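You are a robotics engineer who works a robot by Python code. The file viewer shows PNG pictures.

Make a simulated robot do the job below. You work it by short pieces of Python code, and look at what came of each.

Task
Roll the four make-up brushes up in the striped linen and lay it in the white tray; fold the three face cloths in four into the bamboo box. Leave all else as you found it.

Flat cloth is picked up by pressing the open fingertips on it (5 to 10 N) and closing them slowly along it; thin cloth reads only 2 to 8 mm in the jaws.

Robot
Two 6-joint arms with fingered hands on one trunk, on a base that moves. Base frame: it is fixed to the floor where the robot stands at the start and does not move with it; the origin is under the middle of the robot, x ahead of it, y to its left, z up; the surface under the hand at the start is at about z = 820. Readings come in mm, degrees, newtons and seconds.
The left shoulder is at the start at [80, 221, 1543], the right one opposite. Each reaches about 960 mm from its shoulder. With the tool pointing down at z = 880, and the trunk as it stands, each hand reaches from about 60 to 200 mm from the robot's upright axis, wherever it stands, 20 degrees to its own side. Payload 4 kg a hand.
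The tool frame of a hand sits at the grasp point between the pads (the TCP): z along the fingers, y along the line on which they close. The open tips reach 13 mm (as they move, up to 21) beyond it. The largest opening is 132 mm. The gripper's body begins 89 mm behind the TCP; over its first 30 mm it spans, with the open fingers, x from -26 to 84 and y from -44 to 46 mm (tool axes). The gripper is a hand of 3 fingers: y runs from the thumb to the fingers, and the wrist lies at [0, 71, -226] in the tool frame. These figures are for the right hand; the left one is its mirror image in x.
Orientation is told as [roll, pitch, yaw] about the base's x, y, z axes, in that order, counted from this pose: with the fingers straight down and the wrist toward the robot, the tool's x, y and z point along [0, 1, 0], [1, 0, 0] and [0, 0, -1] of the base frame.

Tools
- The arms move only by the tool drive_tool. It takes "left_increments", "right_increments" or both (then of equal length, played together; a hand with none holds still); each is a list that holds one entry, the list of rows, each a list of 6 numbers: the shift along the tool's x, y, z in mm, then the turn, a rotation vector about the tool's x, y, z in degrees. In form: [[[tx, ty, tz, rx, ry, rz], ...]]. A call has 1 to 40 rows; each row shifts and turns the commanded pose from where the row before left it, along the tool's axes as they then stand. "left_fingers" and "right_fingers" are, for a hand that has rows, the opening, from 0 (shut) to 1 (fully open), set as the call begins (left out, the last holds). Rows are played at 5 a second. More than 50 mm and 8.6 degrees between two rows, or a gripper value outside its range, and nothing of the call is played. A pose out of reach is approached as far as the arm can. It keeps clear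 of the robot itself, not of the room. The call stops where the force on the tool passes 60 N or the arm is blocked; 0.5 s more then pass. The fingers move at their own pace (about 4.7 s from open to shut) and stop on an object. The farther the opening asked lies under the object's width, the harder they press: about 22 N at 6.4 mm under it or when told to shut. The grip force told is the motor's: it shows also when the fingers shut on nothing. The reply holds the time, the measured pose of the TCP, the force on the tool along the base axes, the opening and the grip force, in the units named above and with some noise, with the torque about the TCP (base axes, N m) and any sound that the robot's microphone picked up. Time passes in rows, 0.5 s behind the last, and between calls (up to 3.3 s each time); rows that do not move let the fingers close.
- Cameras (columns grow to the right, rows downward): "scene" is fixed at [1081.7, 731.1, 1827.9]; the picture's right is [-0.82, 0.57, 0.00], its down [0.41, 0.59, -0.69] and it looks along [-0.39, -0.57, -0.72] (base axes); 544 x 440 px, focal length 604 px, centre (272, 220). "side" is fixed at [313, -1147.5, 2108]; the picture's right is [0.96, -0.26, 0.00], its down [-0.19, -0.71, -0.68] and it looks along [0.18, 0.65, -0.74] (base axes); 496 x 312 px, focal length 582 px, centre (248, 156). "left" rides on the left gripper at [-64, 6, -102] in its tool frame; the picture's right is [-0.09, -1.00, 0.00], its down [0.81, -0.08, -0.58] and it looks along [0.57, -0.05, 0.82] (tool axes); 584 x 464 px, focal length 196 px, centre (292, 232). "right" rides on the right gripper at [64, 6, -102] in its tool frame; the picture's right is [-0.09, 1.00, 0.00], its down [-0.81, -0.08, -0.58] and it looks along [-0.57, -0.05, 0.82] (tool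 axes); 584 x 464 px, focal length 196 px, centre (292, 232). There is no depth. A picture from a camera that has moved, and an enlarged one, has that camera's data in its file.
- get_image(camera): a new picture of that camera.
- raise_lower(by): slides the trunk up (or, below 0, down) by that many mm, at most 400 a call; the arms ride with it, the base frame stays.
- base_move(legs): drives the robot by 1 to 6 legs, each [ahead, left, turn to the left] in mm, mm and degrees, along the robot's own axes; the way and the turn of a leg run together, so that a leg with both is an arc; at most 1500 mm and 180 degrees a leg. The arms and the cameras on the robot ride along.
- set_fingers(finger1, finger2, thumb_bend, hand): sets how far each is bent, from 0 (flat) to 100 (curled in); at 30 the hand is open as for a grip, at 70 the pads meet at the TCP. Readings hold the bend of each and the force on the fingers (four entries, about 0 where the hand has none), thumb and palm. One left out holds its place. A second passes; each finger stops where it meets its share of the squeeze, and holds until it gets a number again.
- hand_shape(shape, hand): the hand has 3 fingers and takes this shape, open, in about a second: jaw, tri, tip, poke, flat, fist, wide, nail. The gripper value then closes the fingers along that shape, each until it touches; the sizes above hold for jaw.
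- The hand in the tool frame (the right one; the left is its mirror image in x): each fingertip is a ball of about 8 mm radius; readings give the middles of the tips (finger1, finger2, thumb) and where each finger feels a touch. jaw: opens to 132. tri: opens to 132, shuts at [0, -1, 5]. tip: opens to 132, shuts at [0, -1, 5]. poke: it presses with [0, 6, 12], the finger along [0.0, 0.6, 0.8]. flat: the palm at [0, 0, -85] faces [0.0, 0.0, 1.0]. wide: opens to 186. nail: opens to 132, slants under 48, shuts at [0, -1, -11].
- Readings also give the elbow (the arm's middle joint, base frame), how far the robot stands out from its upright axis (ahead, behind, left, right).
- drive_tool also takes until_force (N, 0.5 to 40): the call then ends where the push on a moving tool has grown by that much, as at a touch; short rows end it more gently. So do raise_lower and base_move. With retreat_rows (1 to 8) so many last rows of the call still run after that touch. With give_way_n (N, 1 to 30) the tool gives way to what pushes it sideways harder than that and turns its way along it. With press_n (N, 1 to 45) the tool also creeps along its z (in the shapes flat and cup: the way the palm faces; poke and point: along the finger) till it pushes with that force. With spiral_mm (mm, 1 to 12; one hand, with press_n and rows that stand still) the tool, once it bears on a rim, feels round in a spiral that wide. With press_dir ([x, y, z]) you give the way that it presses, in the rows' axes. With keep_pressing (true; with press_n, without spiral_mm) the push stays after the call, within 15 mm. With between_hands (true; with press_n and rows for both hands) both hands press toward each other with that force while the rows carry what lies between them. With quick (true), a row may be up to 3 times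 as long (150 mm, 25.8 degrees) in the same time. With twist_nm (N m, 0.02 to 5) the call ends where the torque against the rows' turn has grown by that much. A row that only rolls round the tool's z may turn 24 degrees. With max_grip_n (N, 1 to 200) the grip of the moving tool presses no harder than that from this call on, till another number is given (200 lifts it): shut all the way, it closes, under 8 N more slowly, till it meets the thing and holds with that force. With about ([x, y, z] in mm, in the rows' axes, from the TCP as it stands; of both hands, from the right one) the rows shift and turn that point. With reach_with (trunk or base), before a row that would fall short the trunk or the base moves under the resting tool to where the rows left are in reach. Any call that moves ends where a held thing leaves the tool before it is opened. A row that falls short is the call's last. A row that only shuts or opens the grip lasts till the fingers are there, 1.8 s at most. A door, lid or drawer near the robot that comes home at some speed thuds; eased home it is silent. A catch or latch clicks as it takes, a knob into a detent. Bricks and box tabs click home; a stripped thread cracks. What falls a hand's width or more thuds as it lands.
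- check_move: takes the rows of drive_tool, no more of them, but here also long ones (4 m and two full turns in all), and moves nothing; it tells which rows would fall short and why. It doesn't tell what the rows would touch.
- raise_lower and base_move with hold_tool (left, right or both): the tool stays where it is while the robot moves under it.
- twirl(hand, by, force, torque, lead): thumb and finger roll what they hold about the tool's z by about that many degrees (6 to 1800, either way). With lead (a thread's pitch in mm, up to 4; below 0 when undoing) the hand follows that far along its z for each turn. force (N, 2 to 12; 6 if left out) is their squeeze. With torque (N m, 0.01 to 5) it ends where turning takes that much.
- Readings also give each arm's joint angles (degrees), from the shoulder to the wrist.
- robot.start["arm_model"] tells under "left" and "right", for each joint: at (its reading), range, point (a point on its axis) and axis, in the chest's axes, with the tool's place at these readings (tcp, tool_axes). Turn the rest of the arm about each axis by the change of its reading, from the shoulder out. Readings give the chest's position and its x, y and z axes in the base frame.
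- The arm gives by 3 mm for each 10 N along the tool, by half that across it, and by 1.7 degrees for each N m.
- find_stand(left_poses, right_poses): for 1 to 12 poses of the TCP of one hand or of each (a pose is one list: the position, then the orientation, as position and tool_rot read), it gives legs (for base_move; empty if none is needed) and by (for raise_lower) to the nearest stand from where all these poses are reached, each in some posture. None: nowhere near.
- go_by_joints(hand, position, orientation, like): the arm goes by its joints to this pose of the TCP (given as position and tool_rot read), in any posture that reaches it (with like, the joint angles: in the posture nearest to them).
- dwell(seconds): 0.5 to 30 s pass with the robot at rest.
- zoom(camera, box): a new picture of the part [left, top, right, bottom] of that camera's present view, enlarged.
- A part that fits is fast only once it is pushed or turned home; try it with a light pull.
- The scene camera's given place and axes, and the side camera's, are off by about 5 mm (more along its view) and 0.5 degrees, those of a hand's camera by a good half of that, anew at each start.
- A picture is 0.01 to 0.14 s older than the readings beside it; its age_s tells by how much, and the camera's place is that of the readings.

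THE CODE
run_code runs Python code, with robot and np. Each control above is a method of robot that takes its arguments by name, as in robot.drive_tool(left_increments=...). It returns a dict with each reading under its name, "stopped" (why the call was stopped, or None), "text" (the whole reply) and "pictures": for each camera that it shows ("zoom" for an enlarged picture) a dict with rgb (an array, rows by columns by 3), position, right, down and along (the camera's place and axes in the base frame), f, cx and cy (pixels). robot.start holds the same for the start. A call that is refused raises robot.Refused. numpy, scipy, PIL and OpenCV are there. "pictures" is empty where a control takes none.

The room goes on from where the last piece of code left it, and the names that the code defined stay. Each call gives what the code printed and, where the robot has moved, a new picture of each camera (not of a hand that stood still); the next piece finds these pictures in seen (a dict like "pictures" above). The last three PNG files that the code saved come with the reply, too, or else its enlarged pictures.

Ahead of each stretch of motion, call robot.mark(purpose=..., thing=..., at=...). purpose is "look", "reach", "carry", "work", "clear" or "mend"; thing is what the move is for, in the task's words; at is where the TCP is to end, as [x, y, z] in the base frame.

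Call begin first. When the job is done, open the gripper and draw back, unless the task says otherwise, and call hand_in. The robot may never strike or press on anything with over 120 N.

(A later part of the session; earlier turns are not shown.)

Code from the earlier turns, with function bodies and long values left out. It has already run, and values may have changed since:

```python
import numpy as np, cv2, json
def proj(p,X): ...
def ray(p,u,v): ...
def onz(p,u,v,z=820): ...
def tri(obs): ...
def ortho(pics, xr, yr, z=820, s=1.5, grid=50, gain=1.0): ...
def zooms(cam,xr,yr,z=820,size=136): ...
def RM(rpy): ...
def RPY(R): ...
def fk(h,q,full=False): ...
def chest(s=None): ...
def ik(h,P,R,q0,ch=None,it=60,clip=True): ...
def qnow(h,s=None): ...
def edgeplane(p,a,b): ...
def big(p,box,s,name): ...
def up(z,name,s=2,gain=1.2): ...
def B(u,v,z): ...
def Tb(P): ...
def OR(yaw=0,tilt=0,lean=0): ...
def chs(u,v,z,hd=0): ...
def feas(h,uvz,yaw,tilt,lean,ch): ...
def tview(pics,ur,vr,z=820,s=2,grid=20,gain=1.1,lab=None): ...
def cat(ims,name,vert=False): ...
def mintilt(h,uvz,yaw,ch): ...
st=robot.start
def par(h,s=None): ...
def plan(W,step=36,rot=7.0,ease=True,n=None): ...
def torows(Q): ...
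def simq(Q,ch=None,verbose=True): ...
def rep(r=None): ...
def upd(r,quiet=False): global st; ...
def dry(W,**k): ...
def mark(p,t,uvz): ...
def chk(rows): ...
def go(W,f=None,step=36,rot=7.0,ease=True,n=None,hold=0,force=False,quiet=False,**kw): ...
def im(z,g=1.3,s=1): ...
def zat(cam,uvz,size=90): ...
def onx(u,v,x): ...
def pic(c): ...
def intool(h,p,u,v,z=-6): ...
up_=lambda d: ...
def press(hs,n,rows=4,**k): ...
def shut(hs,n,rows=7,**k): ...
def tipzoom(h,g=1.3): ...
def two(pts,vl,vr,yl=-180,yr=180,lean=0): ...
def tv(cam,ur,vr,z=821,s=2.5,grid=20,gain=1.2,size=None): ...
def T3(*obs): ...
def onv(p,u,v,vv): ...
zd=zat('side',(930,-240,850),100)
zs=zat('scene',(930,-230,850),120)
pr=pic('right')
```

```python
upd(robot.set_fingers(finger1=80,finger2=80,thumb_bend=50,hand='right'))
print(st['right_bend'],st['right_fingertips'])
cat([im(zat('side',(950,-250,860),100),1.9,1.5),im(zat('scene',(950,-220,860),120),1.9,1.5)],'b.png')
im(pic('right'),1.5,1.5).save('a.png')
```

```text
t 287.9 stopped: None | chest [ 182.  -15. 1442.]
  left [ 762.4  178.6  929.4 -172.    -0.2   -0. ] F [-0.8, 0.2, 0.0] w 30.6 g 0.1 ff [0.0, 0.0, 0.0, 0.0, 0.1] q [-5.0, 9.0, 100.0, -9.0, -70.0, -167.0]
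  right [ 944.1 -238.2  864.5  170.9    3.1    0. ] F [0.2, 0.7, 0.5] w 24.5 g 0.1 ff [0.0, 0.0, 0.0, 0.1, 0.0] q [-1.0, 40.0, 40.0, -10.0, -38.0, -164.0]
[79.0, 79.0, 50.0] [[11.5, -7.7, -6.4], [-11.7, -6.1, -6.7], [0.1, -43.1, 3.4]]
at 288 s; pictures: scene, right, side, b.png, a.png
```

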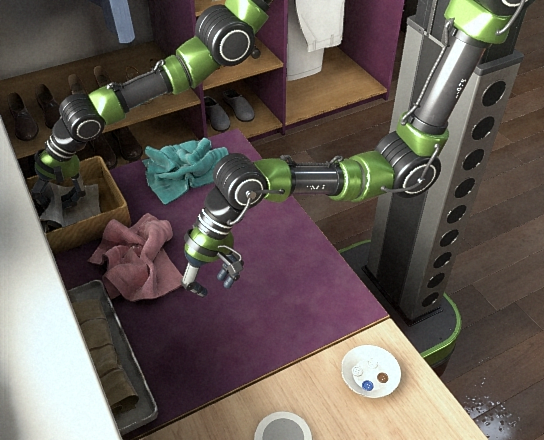

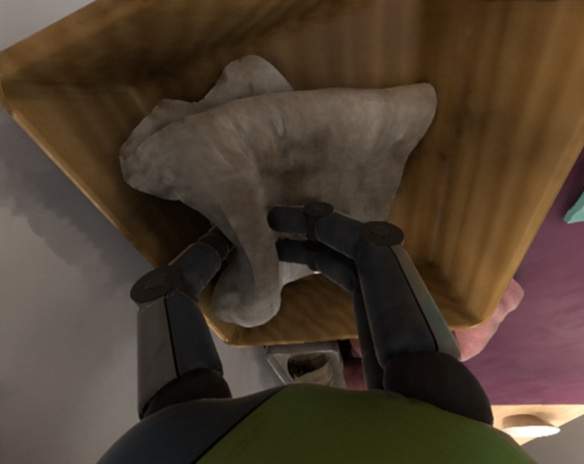

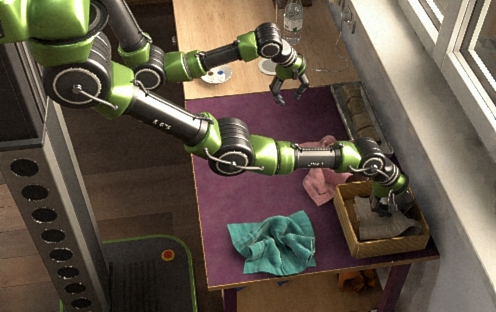

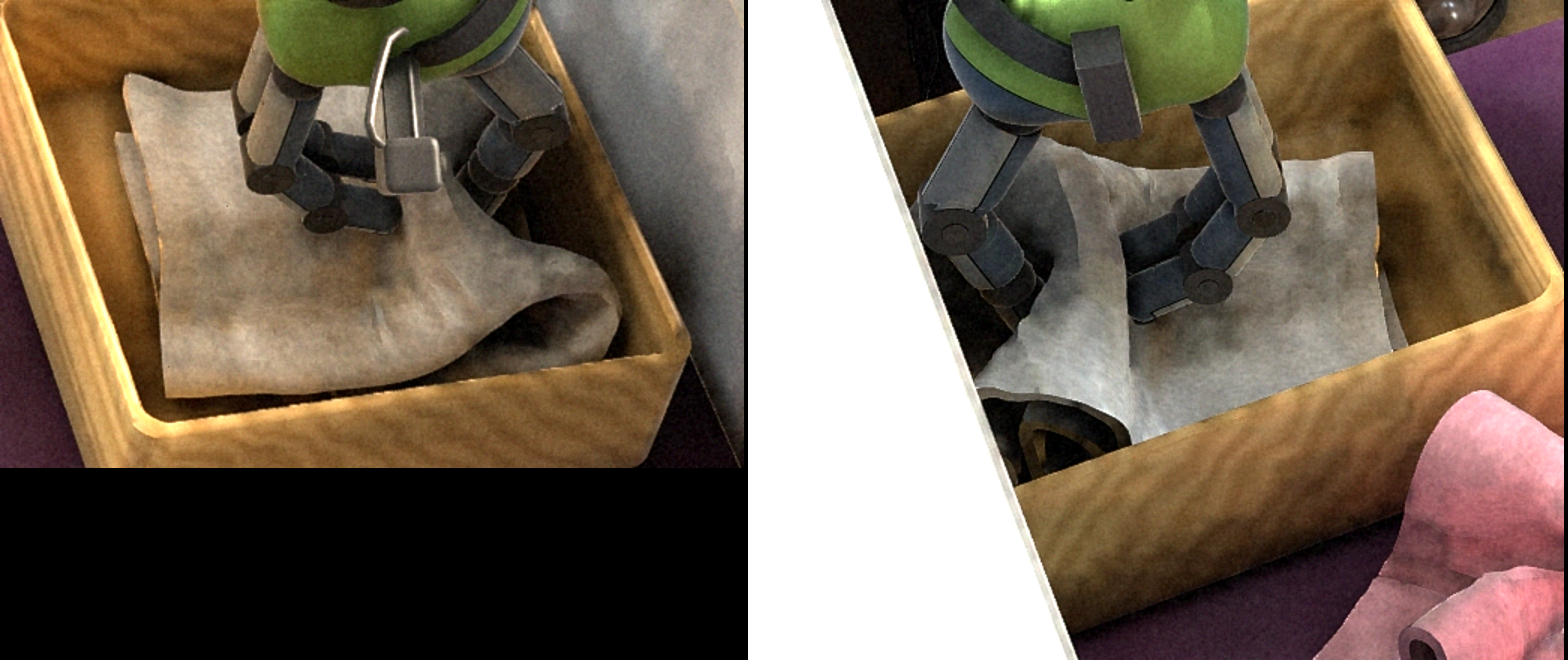

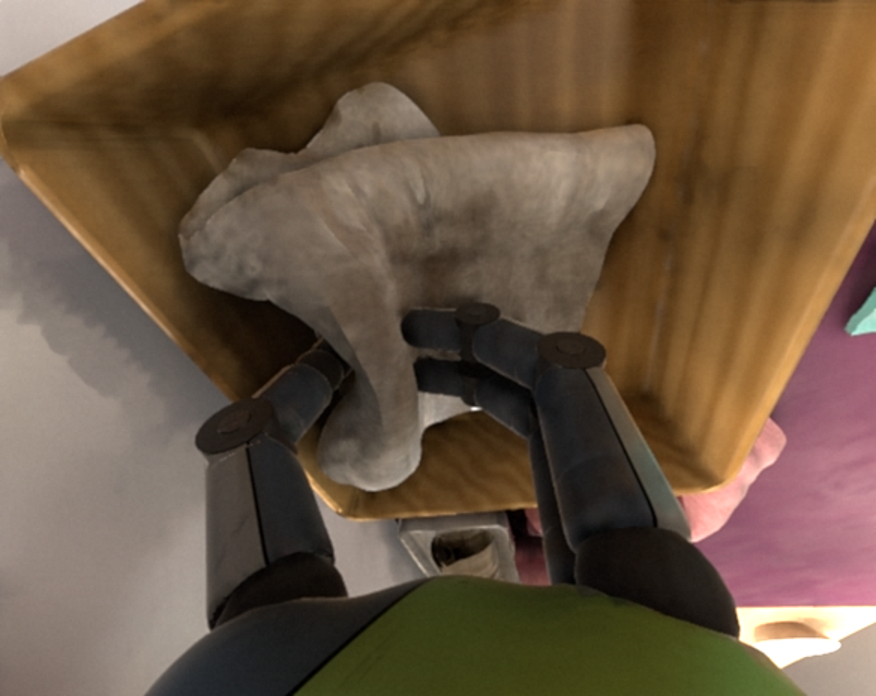

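```python
r=go({'right':[(958,-239,869,171,3,0)]},f={'right':0},n=6,ease=False,hold=7)
print(st['right_bend'],st['right_fingertips'])
cat([im(zat('side',(950,-250,860),100),1.9,1.5),im(zat('scene',(950,-220,860),120),1.9,1.5)],'b.png')
im(pic('right'),1.5,1.5).save('a.png')
```

```text
t 291.3 stopped: None | chest [ 182.  -15. 1442.]
  left [ 762.4  178.5  929.4 -172.    -0.2   -0. ] F [-0.7, 0.3, 0.1] w 30.6 g 0.1 ff [0.0, 0.0, 0.0, 0.0, 0.1] q [-5.0, 9.0, 100.0, -9.0, -70.0, -167.0]
  right [ 958.2 -238.7  869.   170.9    3.     0. ] F [-0.2, 0.3, 0.0] w 5.8 g 22.0 ff [0.1, 0.0, 0.0, 0.0, 0.0] q [-1.0, 45.0, 33.0, -11.0, -36.0, -163.0]
[73.0, 73.0, 62.0] [[11.8, -2.1, 4.4], [-12.1, -1.3, 4.7], [0.1, -21.8, 4.0]]
at 291 s; pictures: scene, right, side, b.png, a.png
```

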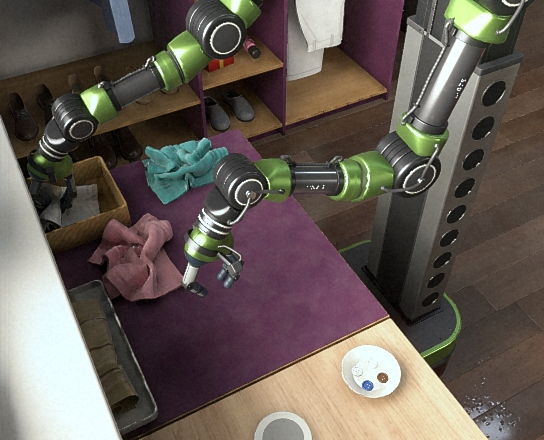

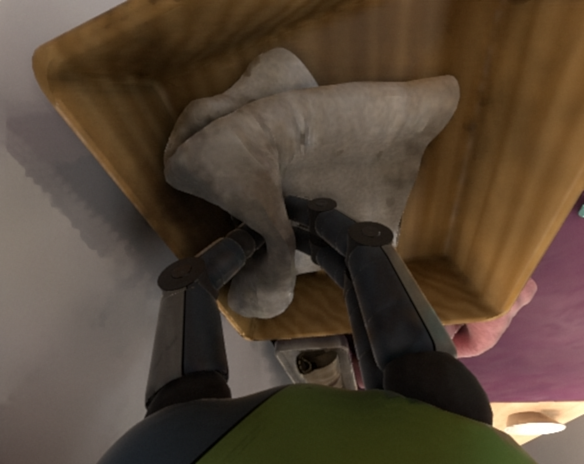

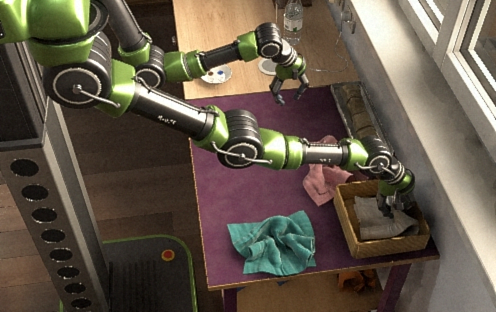

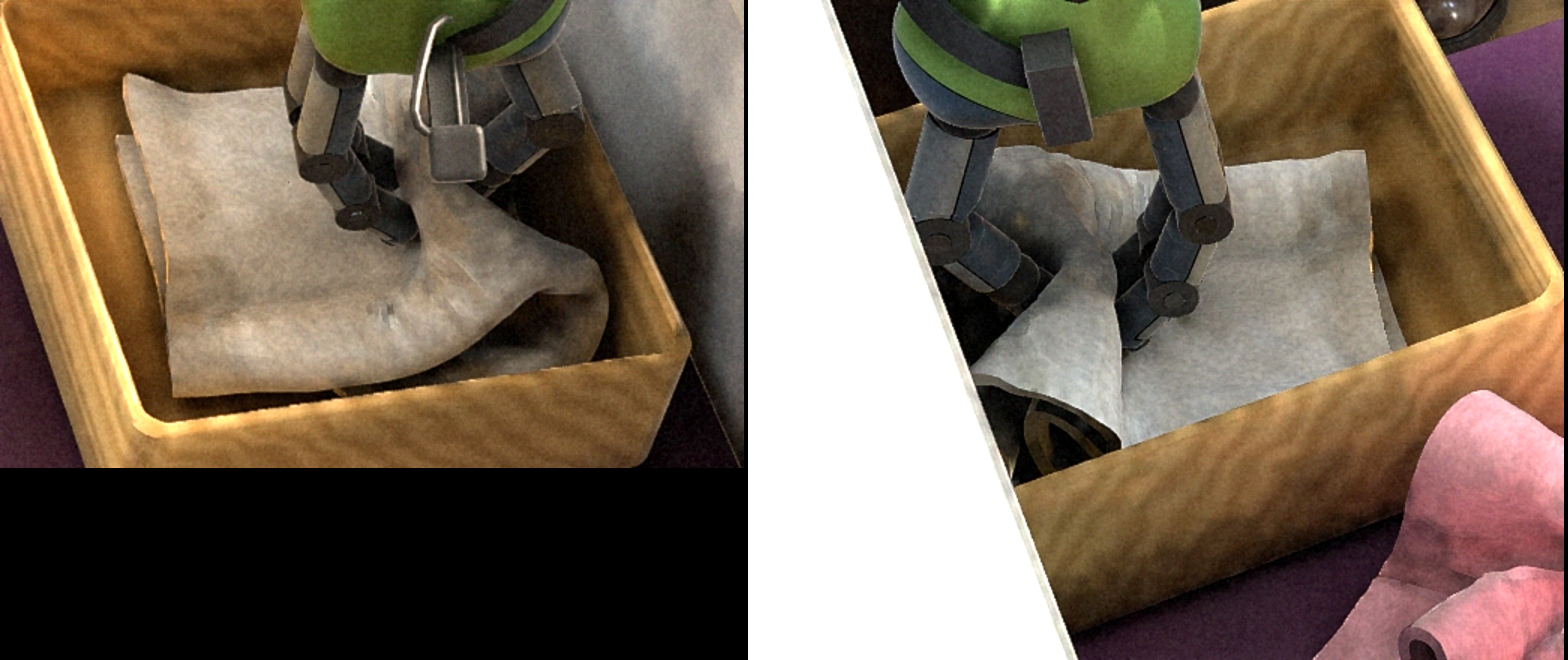

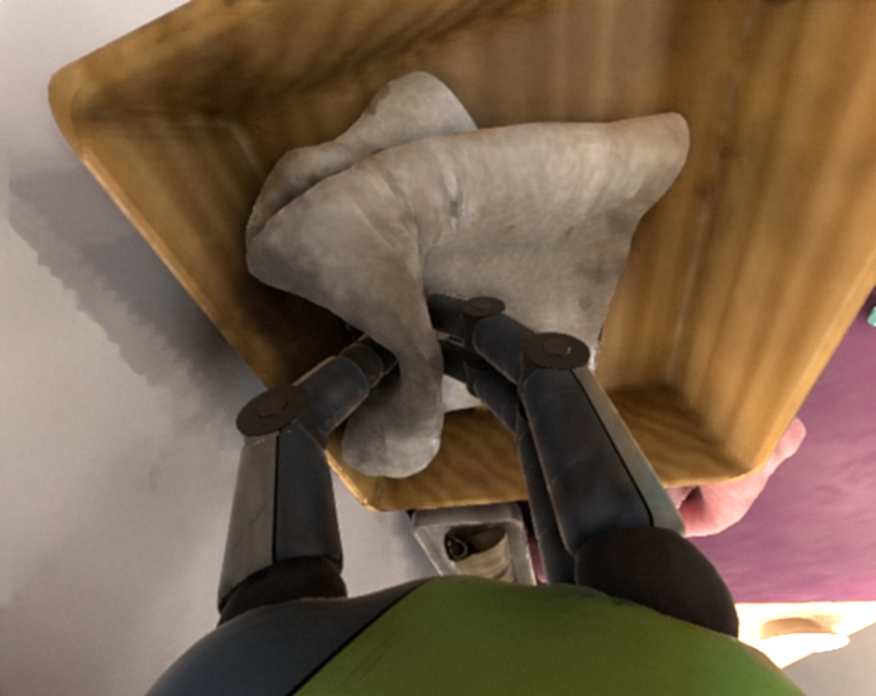

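```python
mark('mend','folded grey face cloth: lift so the halves hang even',(850,-242,1022))
r=go({'right':[(945,-240,910,171,4,0),(905,-241,985,170,5,0),(850,-242,1022,169,5,0)]},step=24)
zd=zat('side',(860,-242,950),110);zs=zat('scene',(860,-242,950),150)
cat([im(zd,1.2,1.5),im(zs,1.2,1.5)],'b.png')
cat([im(pic('right'),1.2,1.3),im(zat('left',(860,-242,950),130),1.2,1.3)],'a.png')
```

```text
t 294.1 stopped: None | chest [ 181.  -15. 1442.]
  left [ 762.5  178.6  929.4 -172.    -0.2   -0. ] F [-0.8, 0.3, 0.1] w 30.6 g 0.0 ff [0.1, 0.0, 0.0, 0.0, 0.0] q [-5.0, 9.0, 100.0, -9.0, -70.0, -167.0]
  right [ 848.1 -242.5 1022.9  169.     5.     0. ] F [0.4, -0.2, 0.2] w 5.8 g 21.8 ff [0.0, 0.1, 0.0, 0.0, 0.0] q [-1.0, 23.0, 96.0, -8.0, -74.0, -169.0]
at 295 s; pictures: scene, right, side, b.png, a.png
```

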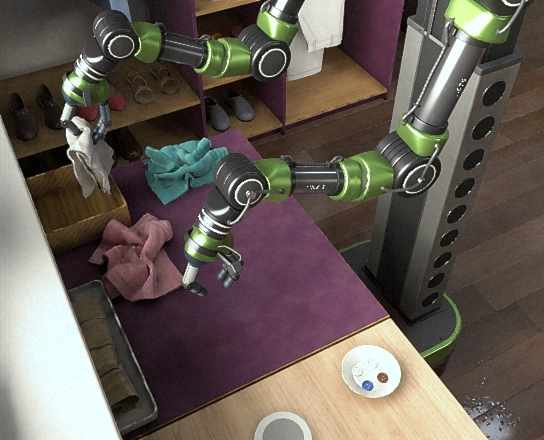

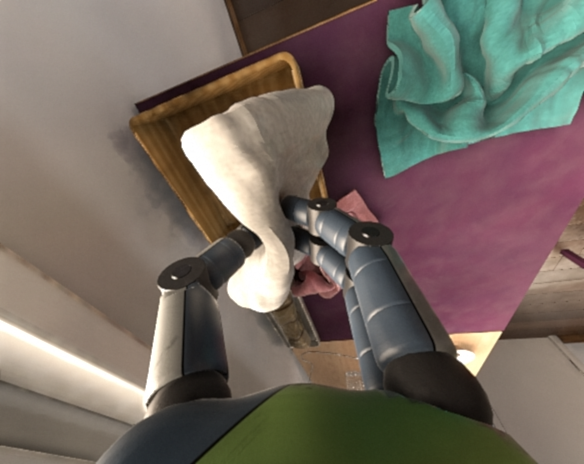

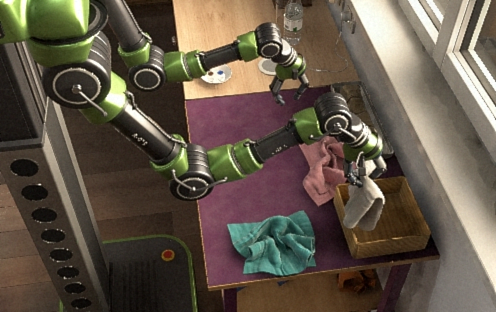

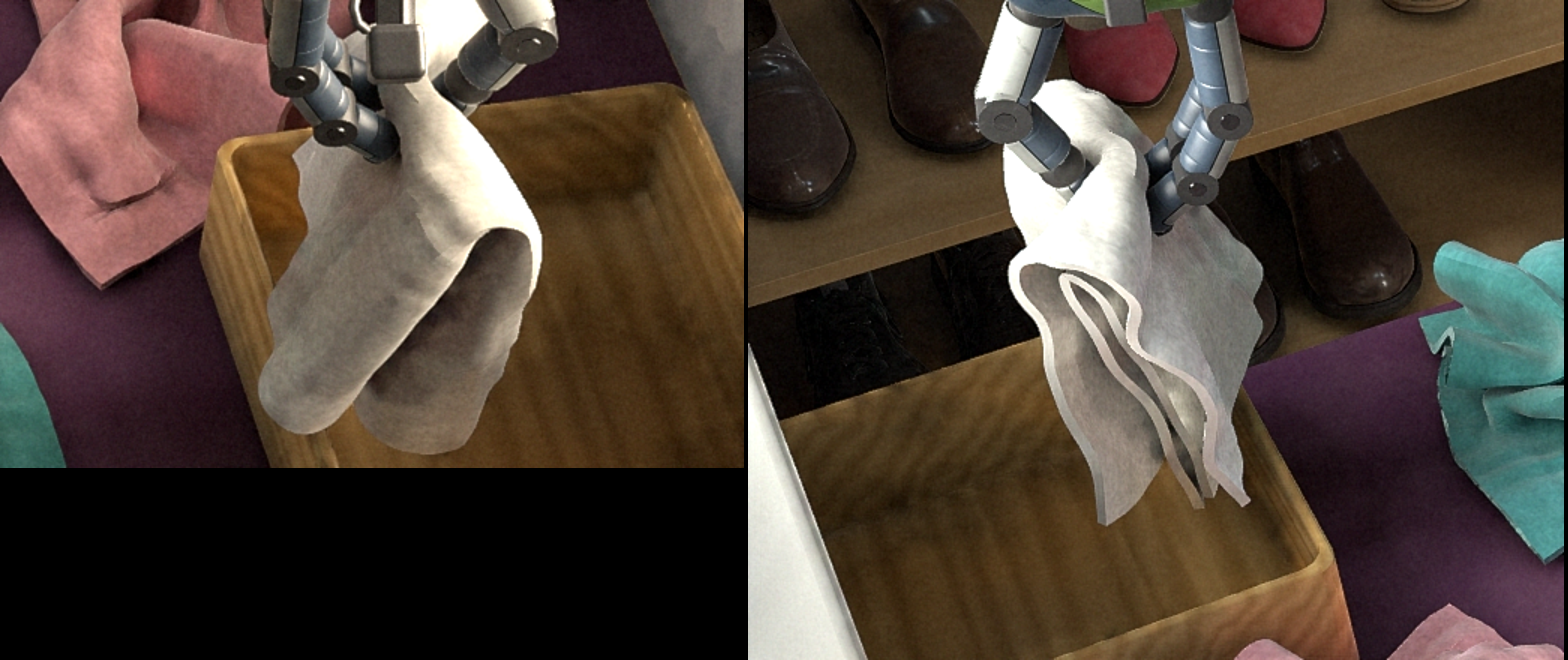

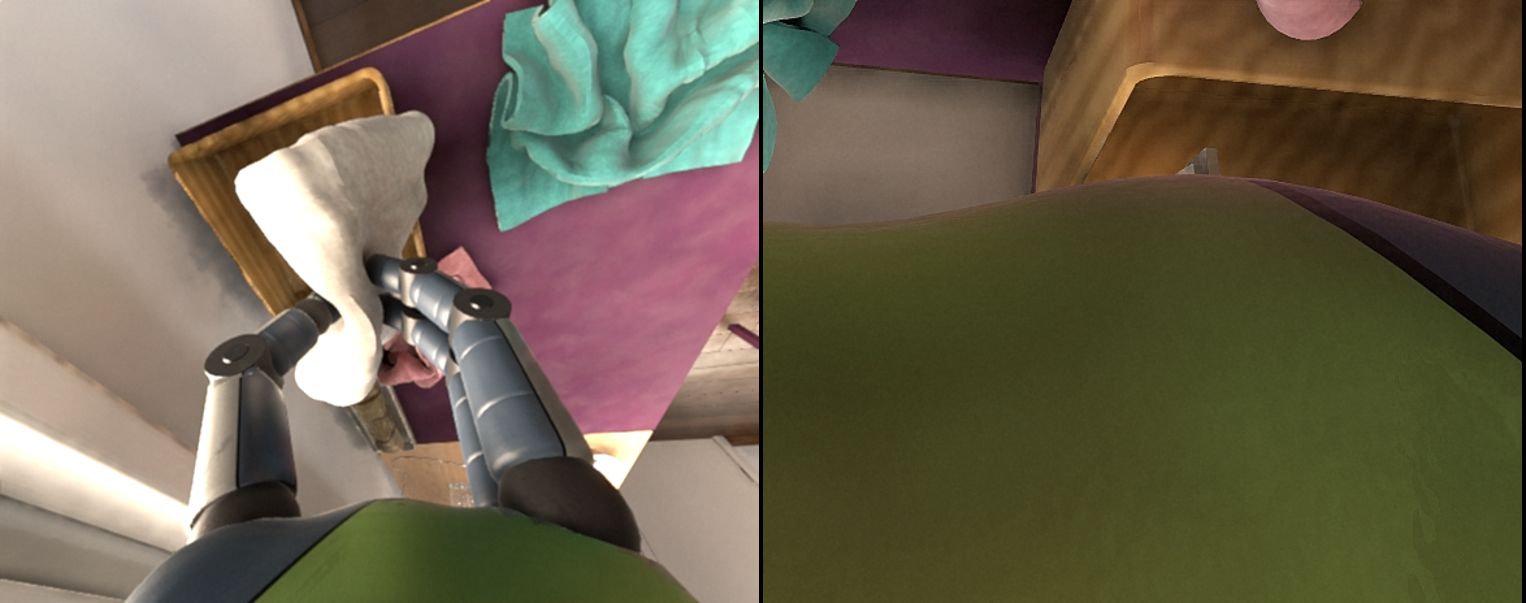

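```python
W={'right':[(805,-243,1010,168,5,0),(792,-243,965,168,6,0),(830,-243,925,169,7,0),(885,-244,898,170,8,0),(918,-245,877,171,8,0),(950,-246,866,171,8,0)]}
Q,rows=plan(W,step=20)
if simq(Q):
    mark('carry','folded grey face cloth into the bamboo box',(950,-246,866))
    r=go(W,step=20)
    cat([im(zat('side',(930,-250,860),100),1.9,1.5),im(zat('scene',(930,-220,860),120),1.9,1.5)],'b.png')
    im(pic('right'),1.5,1.5).save('a.png')
```

```text
right 16 rows; margins [106.  78.  40. 153.  40.   3.] err 0.0 end [  -0.   39.   42.  -11.  -33. -164.] maxstep 8.0
t 299.1 stopped: None | chest [ 182.  -15. 1442.]
  left [ 762.5  178.6  929.4 -172.    -0.2   -0. ] F [-0.9, 0.3, 0.1] w 30.6 g 0.1 ff [0.0, 0.0, 0.1, 0.0, 0.0] q [-5.0, 9.0, 100.0, -9.0, -70.0, -167.0]
  right [ 950.4 -246.1  865.5  171.     7.9   -0.1] F [0.1, -0.3, 0.2] w 5.8 g 21.8 ff [0.0, 0.0, 0.0, 0.0, 0.1] q [-0.0, 37.0, 45.0, -11.0, -35.0, -164.0]
at 299 s; pictures: scene, right, side, b.png, a.png
```

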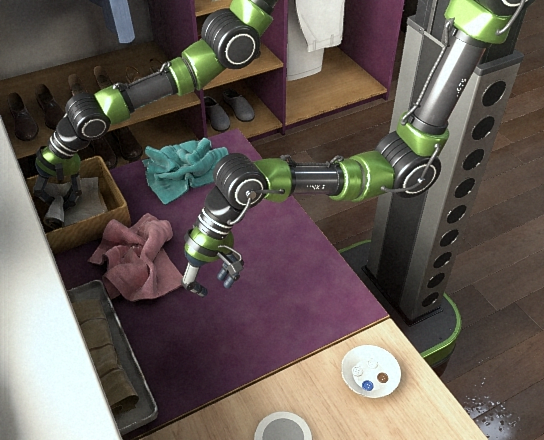

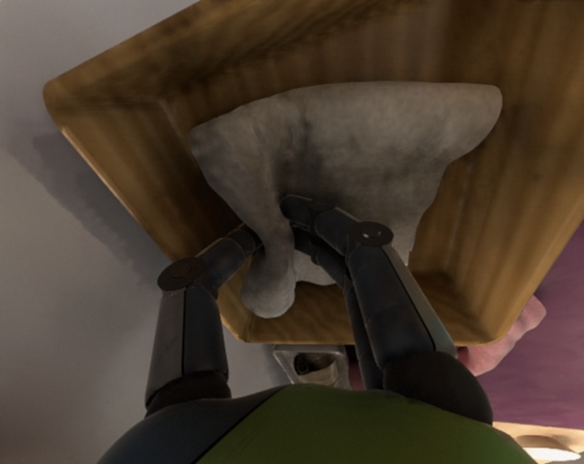

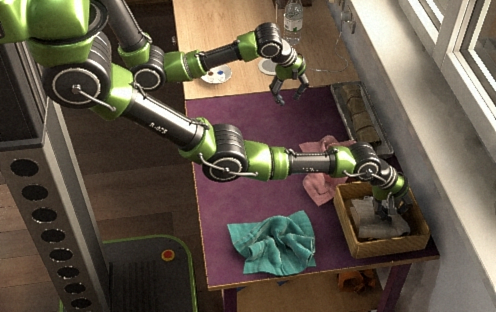

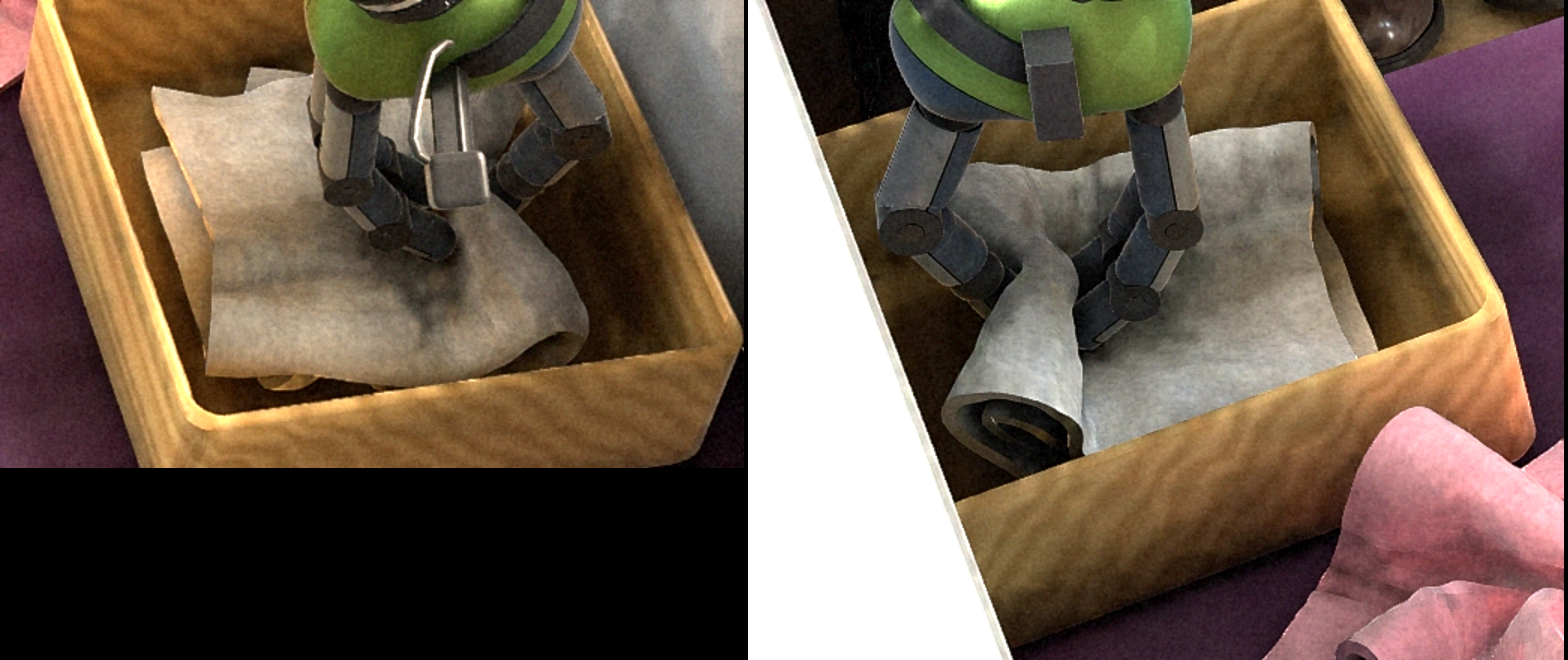

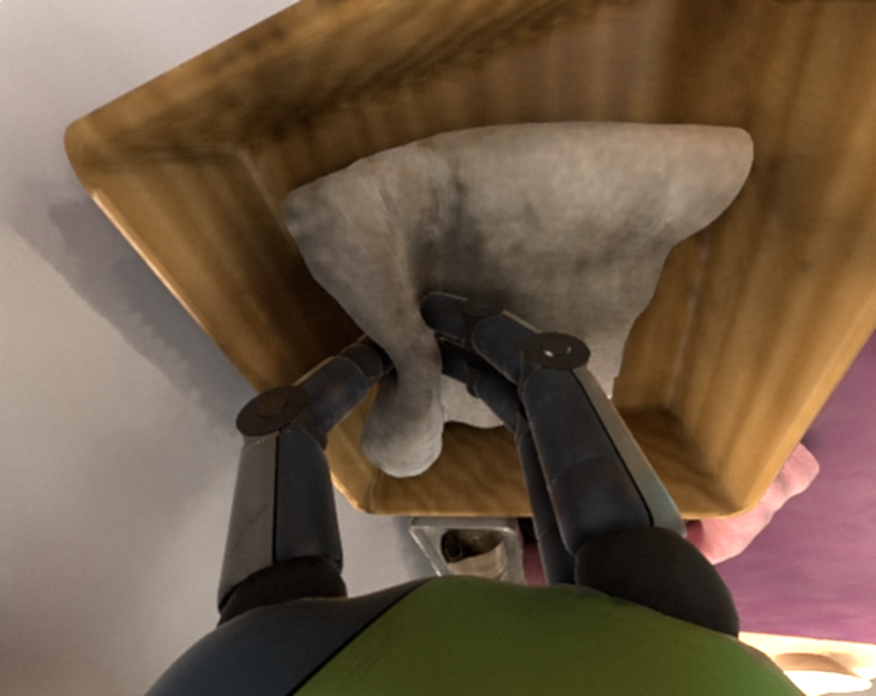

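```python
mark('clear','folded grey face cloth in the bamboo box',(962,-246,880))
r=go({'right':[(962,-246,880,171,11,0)]},f={'right':36},n=6,ease=False)
print(st['right_bend'],st['right_fingertips'])
cat([im(zat('side',(930,-250,860),100),1.9,1.5),im(zat('scene',(930,-220,860),120),1.9,1.5)],'b.png')
im(pic('right'),1.5,1.5).save('a.png')
```

```text
t 301.0 stopped: None | chest [ 182.  -15. 1442.]
  left [ 762.3  178.5  929.4 -172.    -0.2   -0. ] F [-0.8, 0.6, 0.2] w 30.6 g 0.1 ff [0.0, 0.0, 0.0, 0.0, 0.1] q [-5.0, 9.0, 100.0, -9.0, -70.0, -167.0]
  right [ 962.1 -245.7  879.8  171.    11.     0. ] F [-0.5, -1.4, 0.5] w 36.4 g 0.0 ff [0.0, 0.0, 0.0, 0.0, 0.0] q [-0.0, 37.0, 47.0, -11.0, -33.0, -164.0]
[59.0, 59.0, 59.0] [[12.1, 26.5, 5.0], [-11.8, 25.3, 5.1], [0.1, -27.9, 3.6]]
at 301 s; pictures: scene, right, side, b.png, a.png
```

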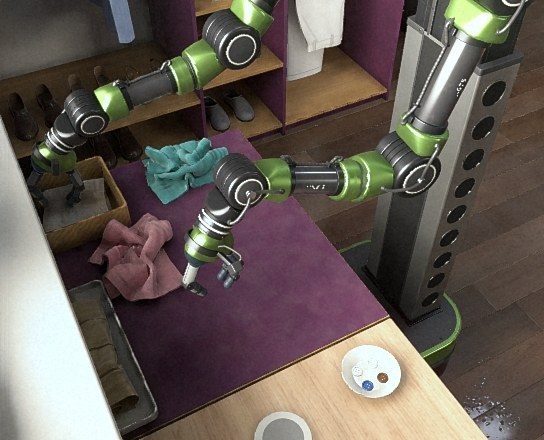

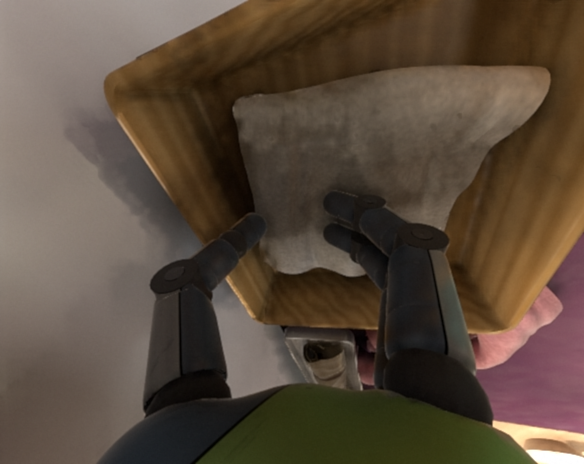

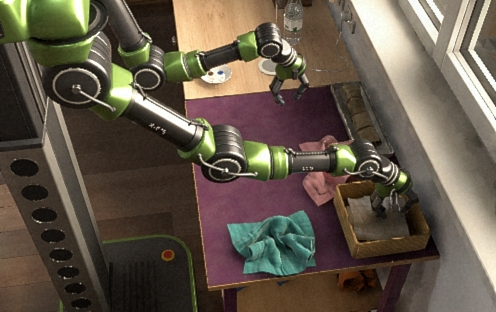

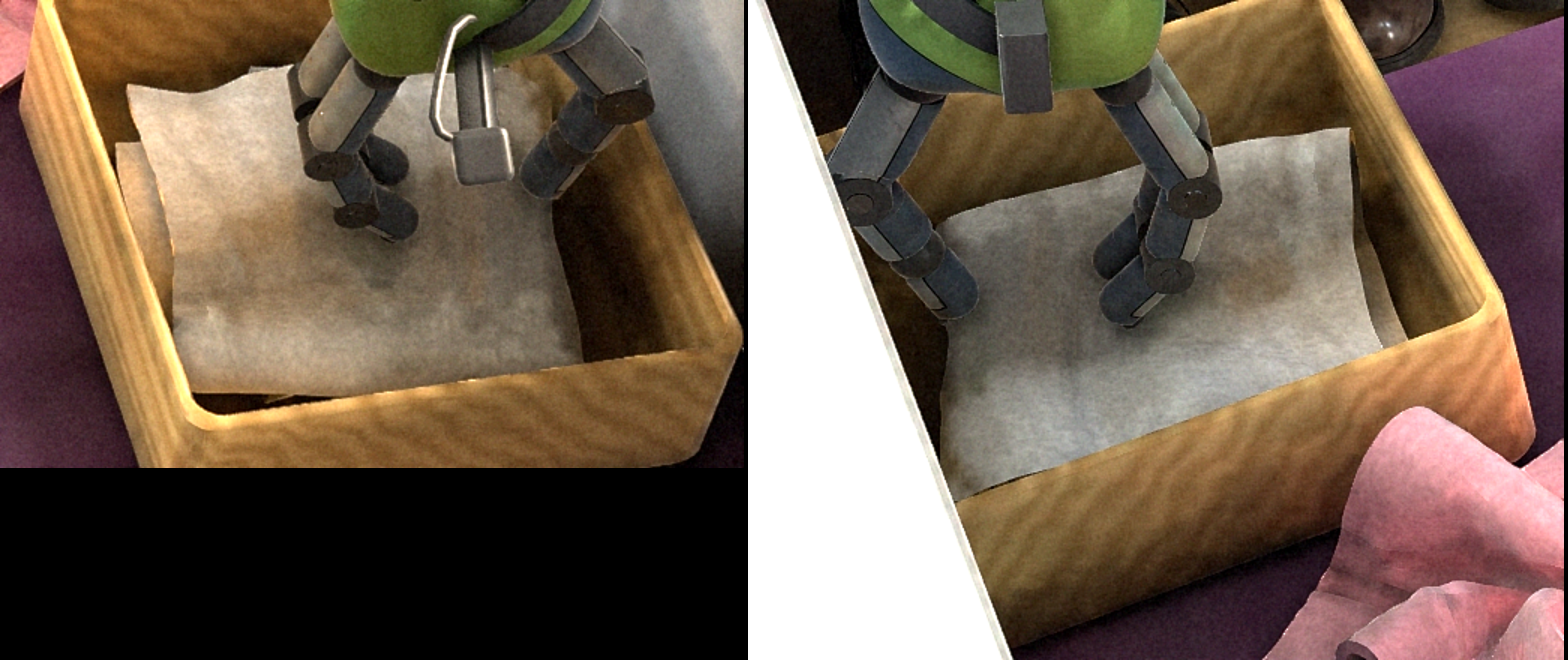

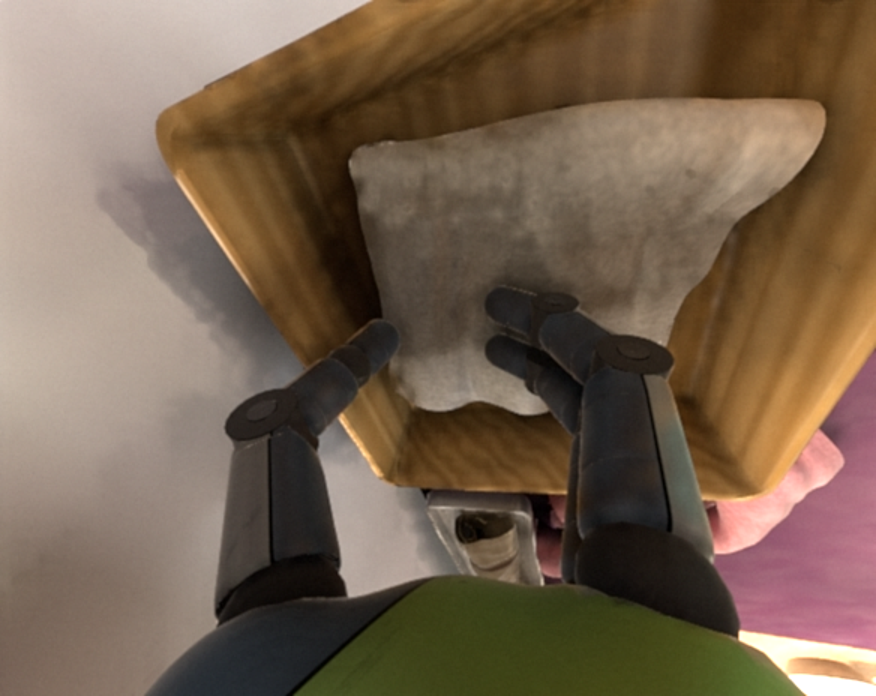

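```python
W={'right':[(958,-232,878,171,19,0),(957,-226,866,171,23,0),(966,-226,863,171,24,0),(984,-227,863,171,24,0)]}
Q,rows=plan(W,step=7,rot=4)
if simq(Q):
    mark('work','folded grey face cloth: smooth the fold',(984,-227,863))
    r=go(W,f={'right':8},step=7,rot=4,until_force=4)
    cat([im(zat('side',(930,-250,860),100),1.9,1.5),im(zat('scene',(930,-220,860),120),1.9,1.5)],'b.png')
    im(pic('right'),1.5,1.5).save('a.png')
```

```text
right 10 rows; margins [105.  88.  38. 132.  84.  10.] err 0.0 end [  -2.   36.   40.  -32.  -14. -141.] maxstep 4.0
t 304.0 stopped: None | chest [ 182.  -15. 1442.]
  left [ 762.5  178.7  929.4 -172.    -0.2   -0. ] F [-0.8, 0.3, 0.2] w 30.6 g 0.0 ff [0.0, 0.0, 0.0, 0.1, 0.0] q [-5.0, 9.0, 100.0, -9.0, -70.0, -167.0]
  right [ 983.9 -226.7  862.6  171.2   23.8    0. ] F [0.2, -1.8, 0.3] w 7.2 g 0.0 ff [0.0, 0.0, 0.0, 0.0, 0.1] q [-2.0, 35.0, 42.0, -29.0, -15.0, -144.0]
at 304 s; pictures: scene, right, side, b.png, a.png
```

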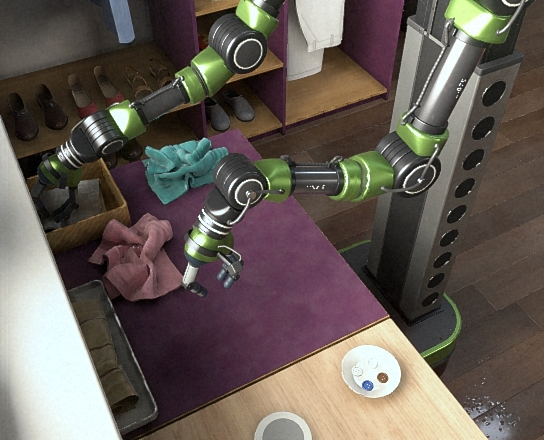

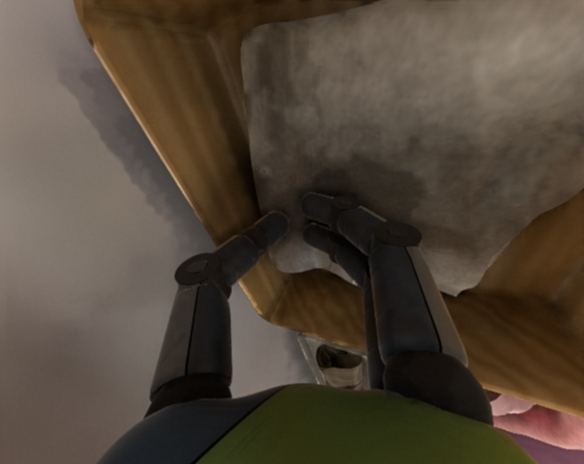

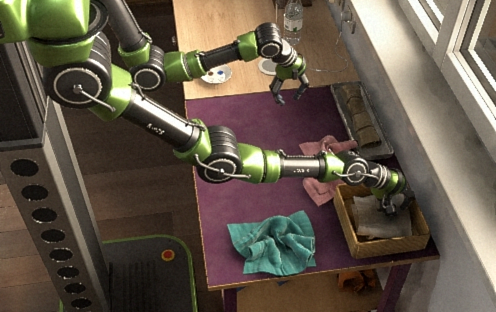

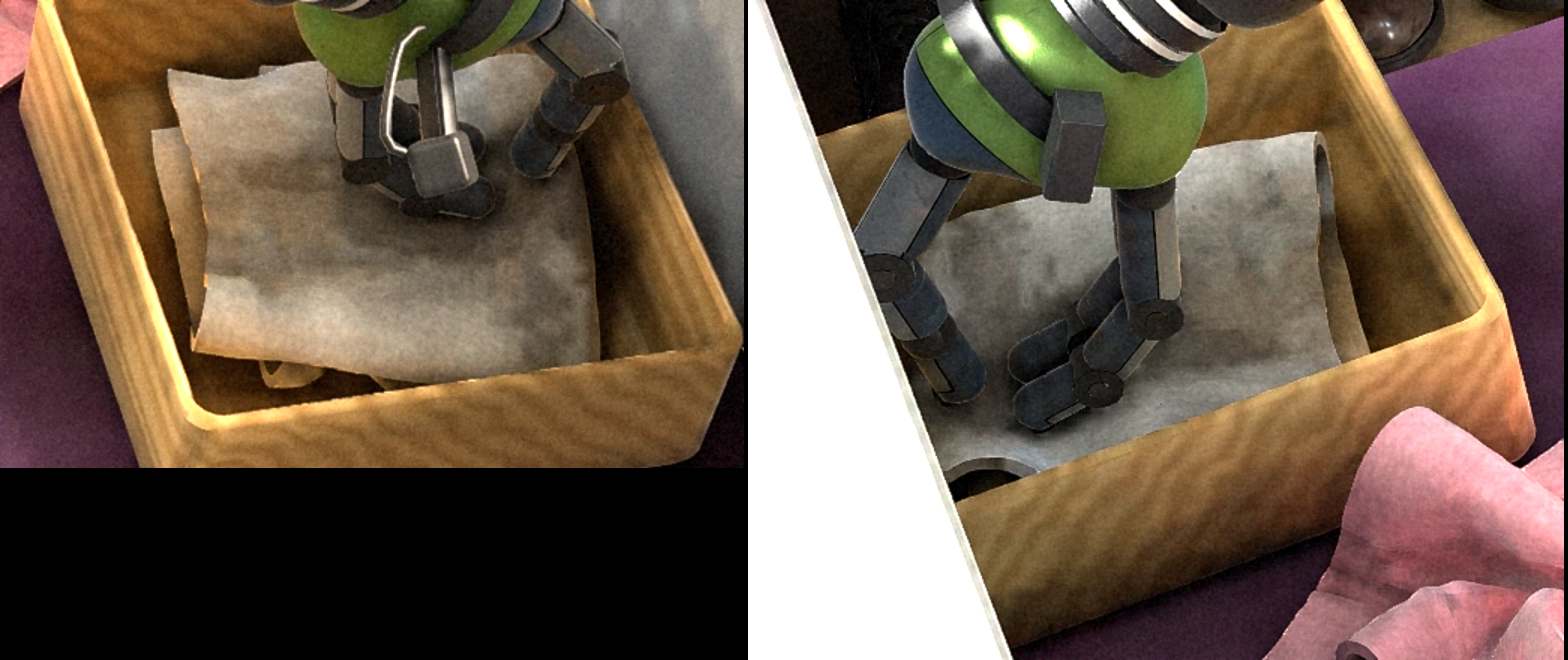

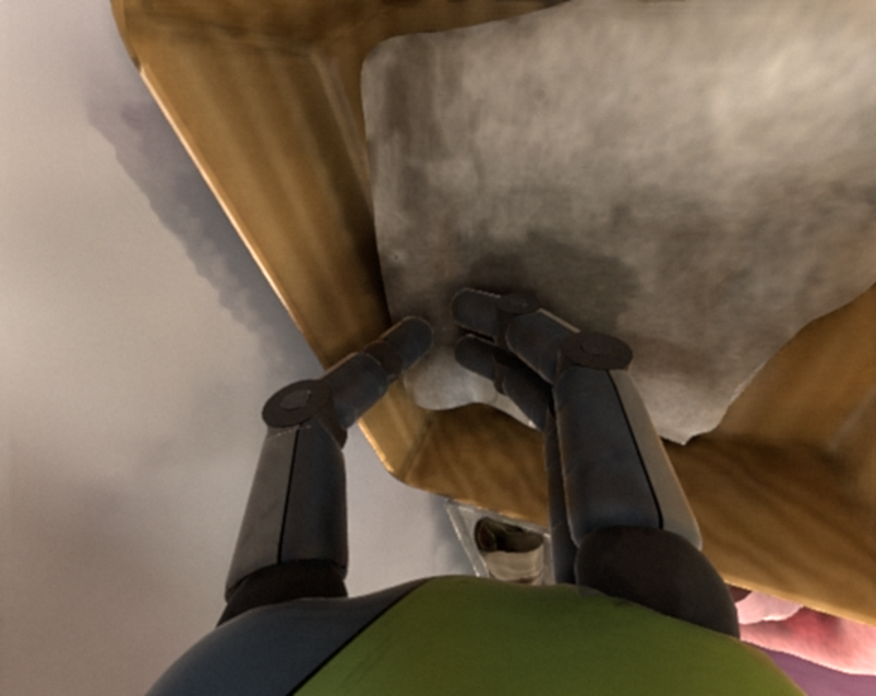

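```python
W={'right':[(978,-226,900,171,19,0),(935,-205,938,173,11,0),(845,-140,935,179,3,0),(802,-120,895,181.5,0,-1)],
   'left':[(768,168,929,-172,0,0),(782,135,925,-173,0,0),(805,80,912,-174,0,0),(813,60,892,-174,0,0)]}
Q,rows=plan(W,step=28)
if simq(Q):
    mark('reach','pink face cloth, near corners',(802,-120,895))
    r=go(W,f={'right':30},step=28)
    cat([tv('left',(750,890),(-10,120),z=824,s=5,gain=1.5),tv('right',(740,880),(-190,-60),z=824,s=5,gain=1.5)],'a.png')
    cat([im(zat('side',(930,-240,850),100),1.8,1.5),im(zat('scene',(930,-230,850),120),1.8,1.5)],'b.png')
```

```text
right 11 rows; margins [ 93.  83.  42. 140.  52.   5.] err 0.0 end [ -14.   17.   83.  -10.  -62. -166.] maxstep 10.0
left 11 rows; margins [ 90.  76.  48. 147.  45.   5.] err 0.0 end [ -17.   20.   78.  -17.  -62. -154.] maxstep 3.0
t 307.5 stopped: None | chest [ 181.  -15. 1442.]
  left [ 812.4   60.8  891.3 -173.9   -0.2   -0. ] F [-0.2, 0.1, -0.1] w 30.6 g 0.1 ff [0.0, 0.0, 0.0, 0.1, 0.0] q [-17.0, 20.0, 80.0, -17.0, -63.0, -154.0]
  right [ 802.6 -120.1  894.7  181.4    0.2   -0.9] F [0.5, 0.3, 0.4] w 28.8 g 0.0 ff [0.0, 0.0, 0.1, 0.0, 0.0] q [-14.0, 17.0, 84.0, -10.0, -62.0, -166.0]
at 308 s; pictures: scene, right, left, side, a.png, b.png
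```

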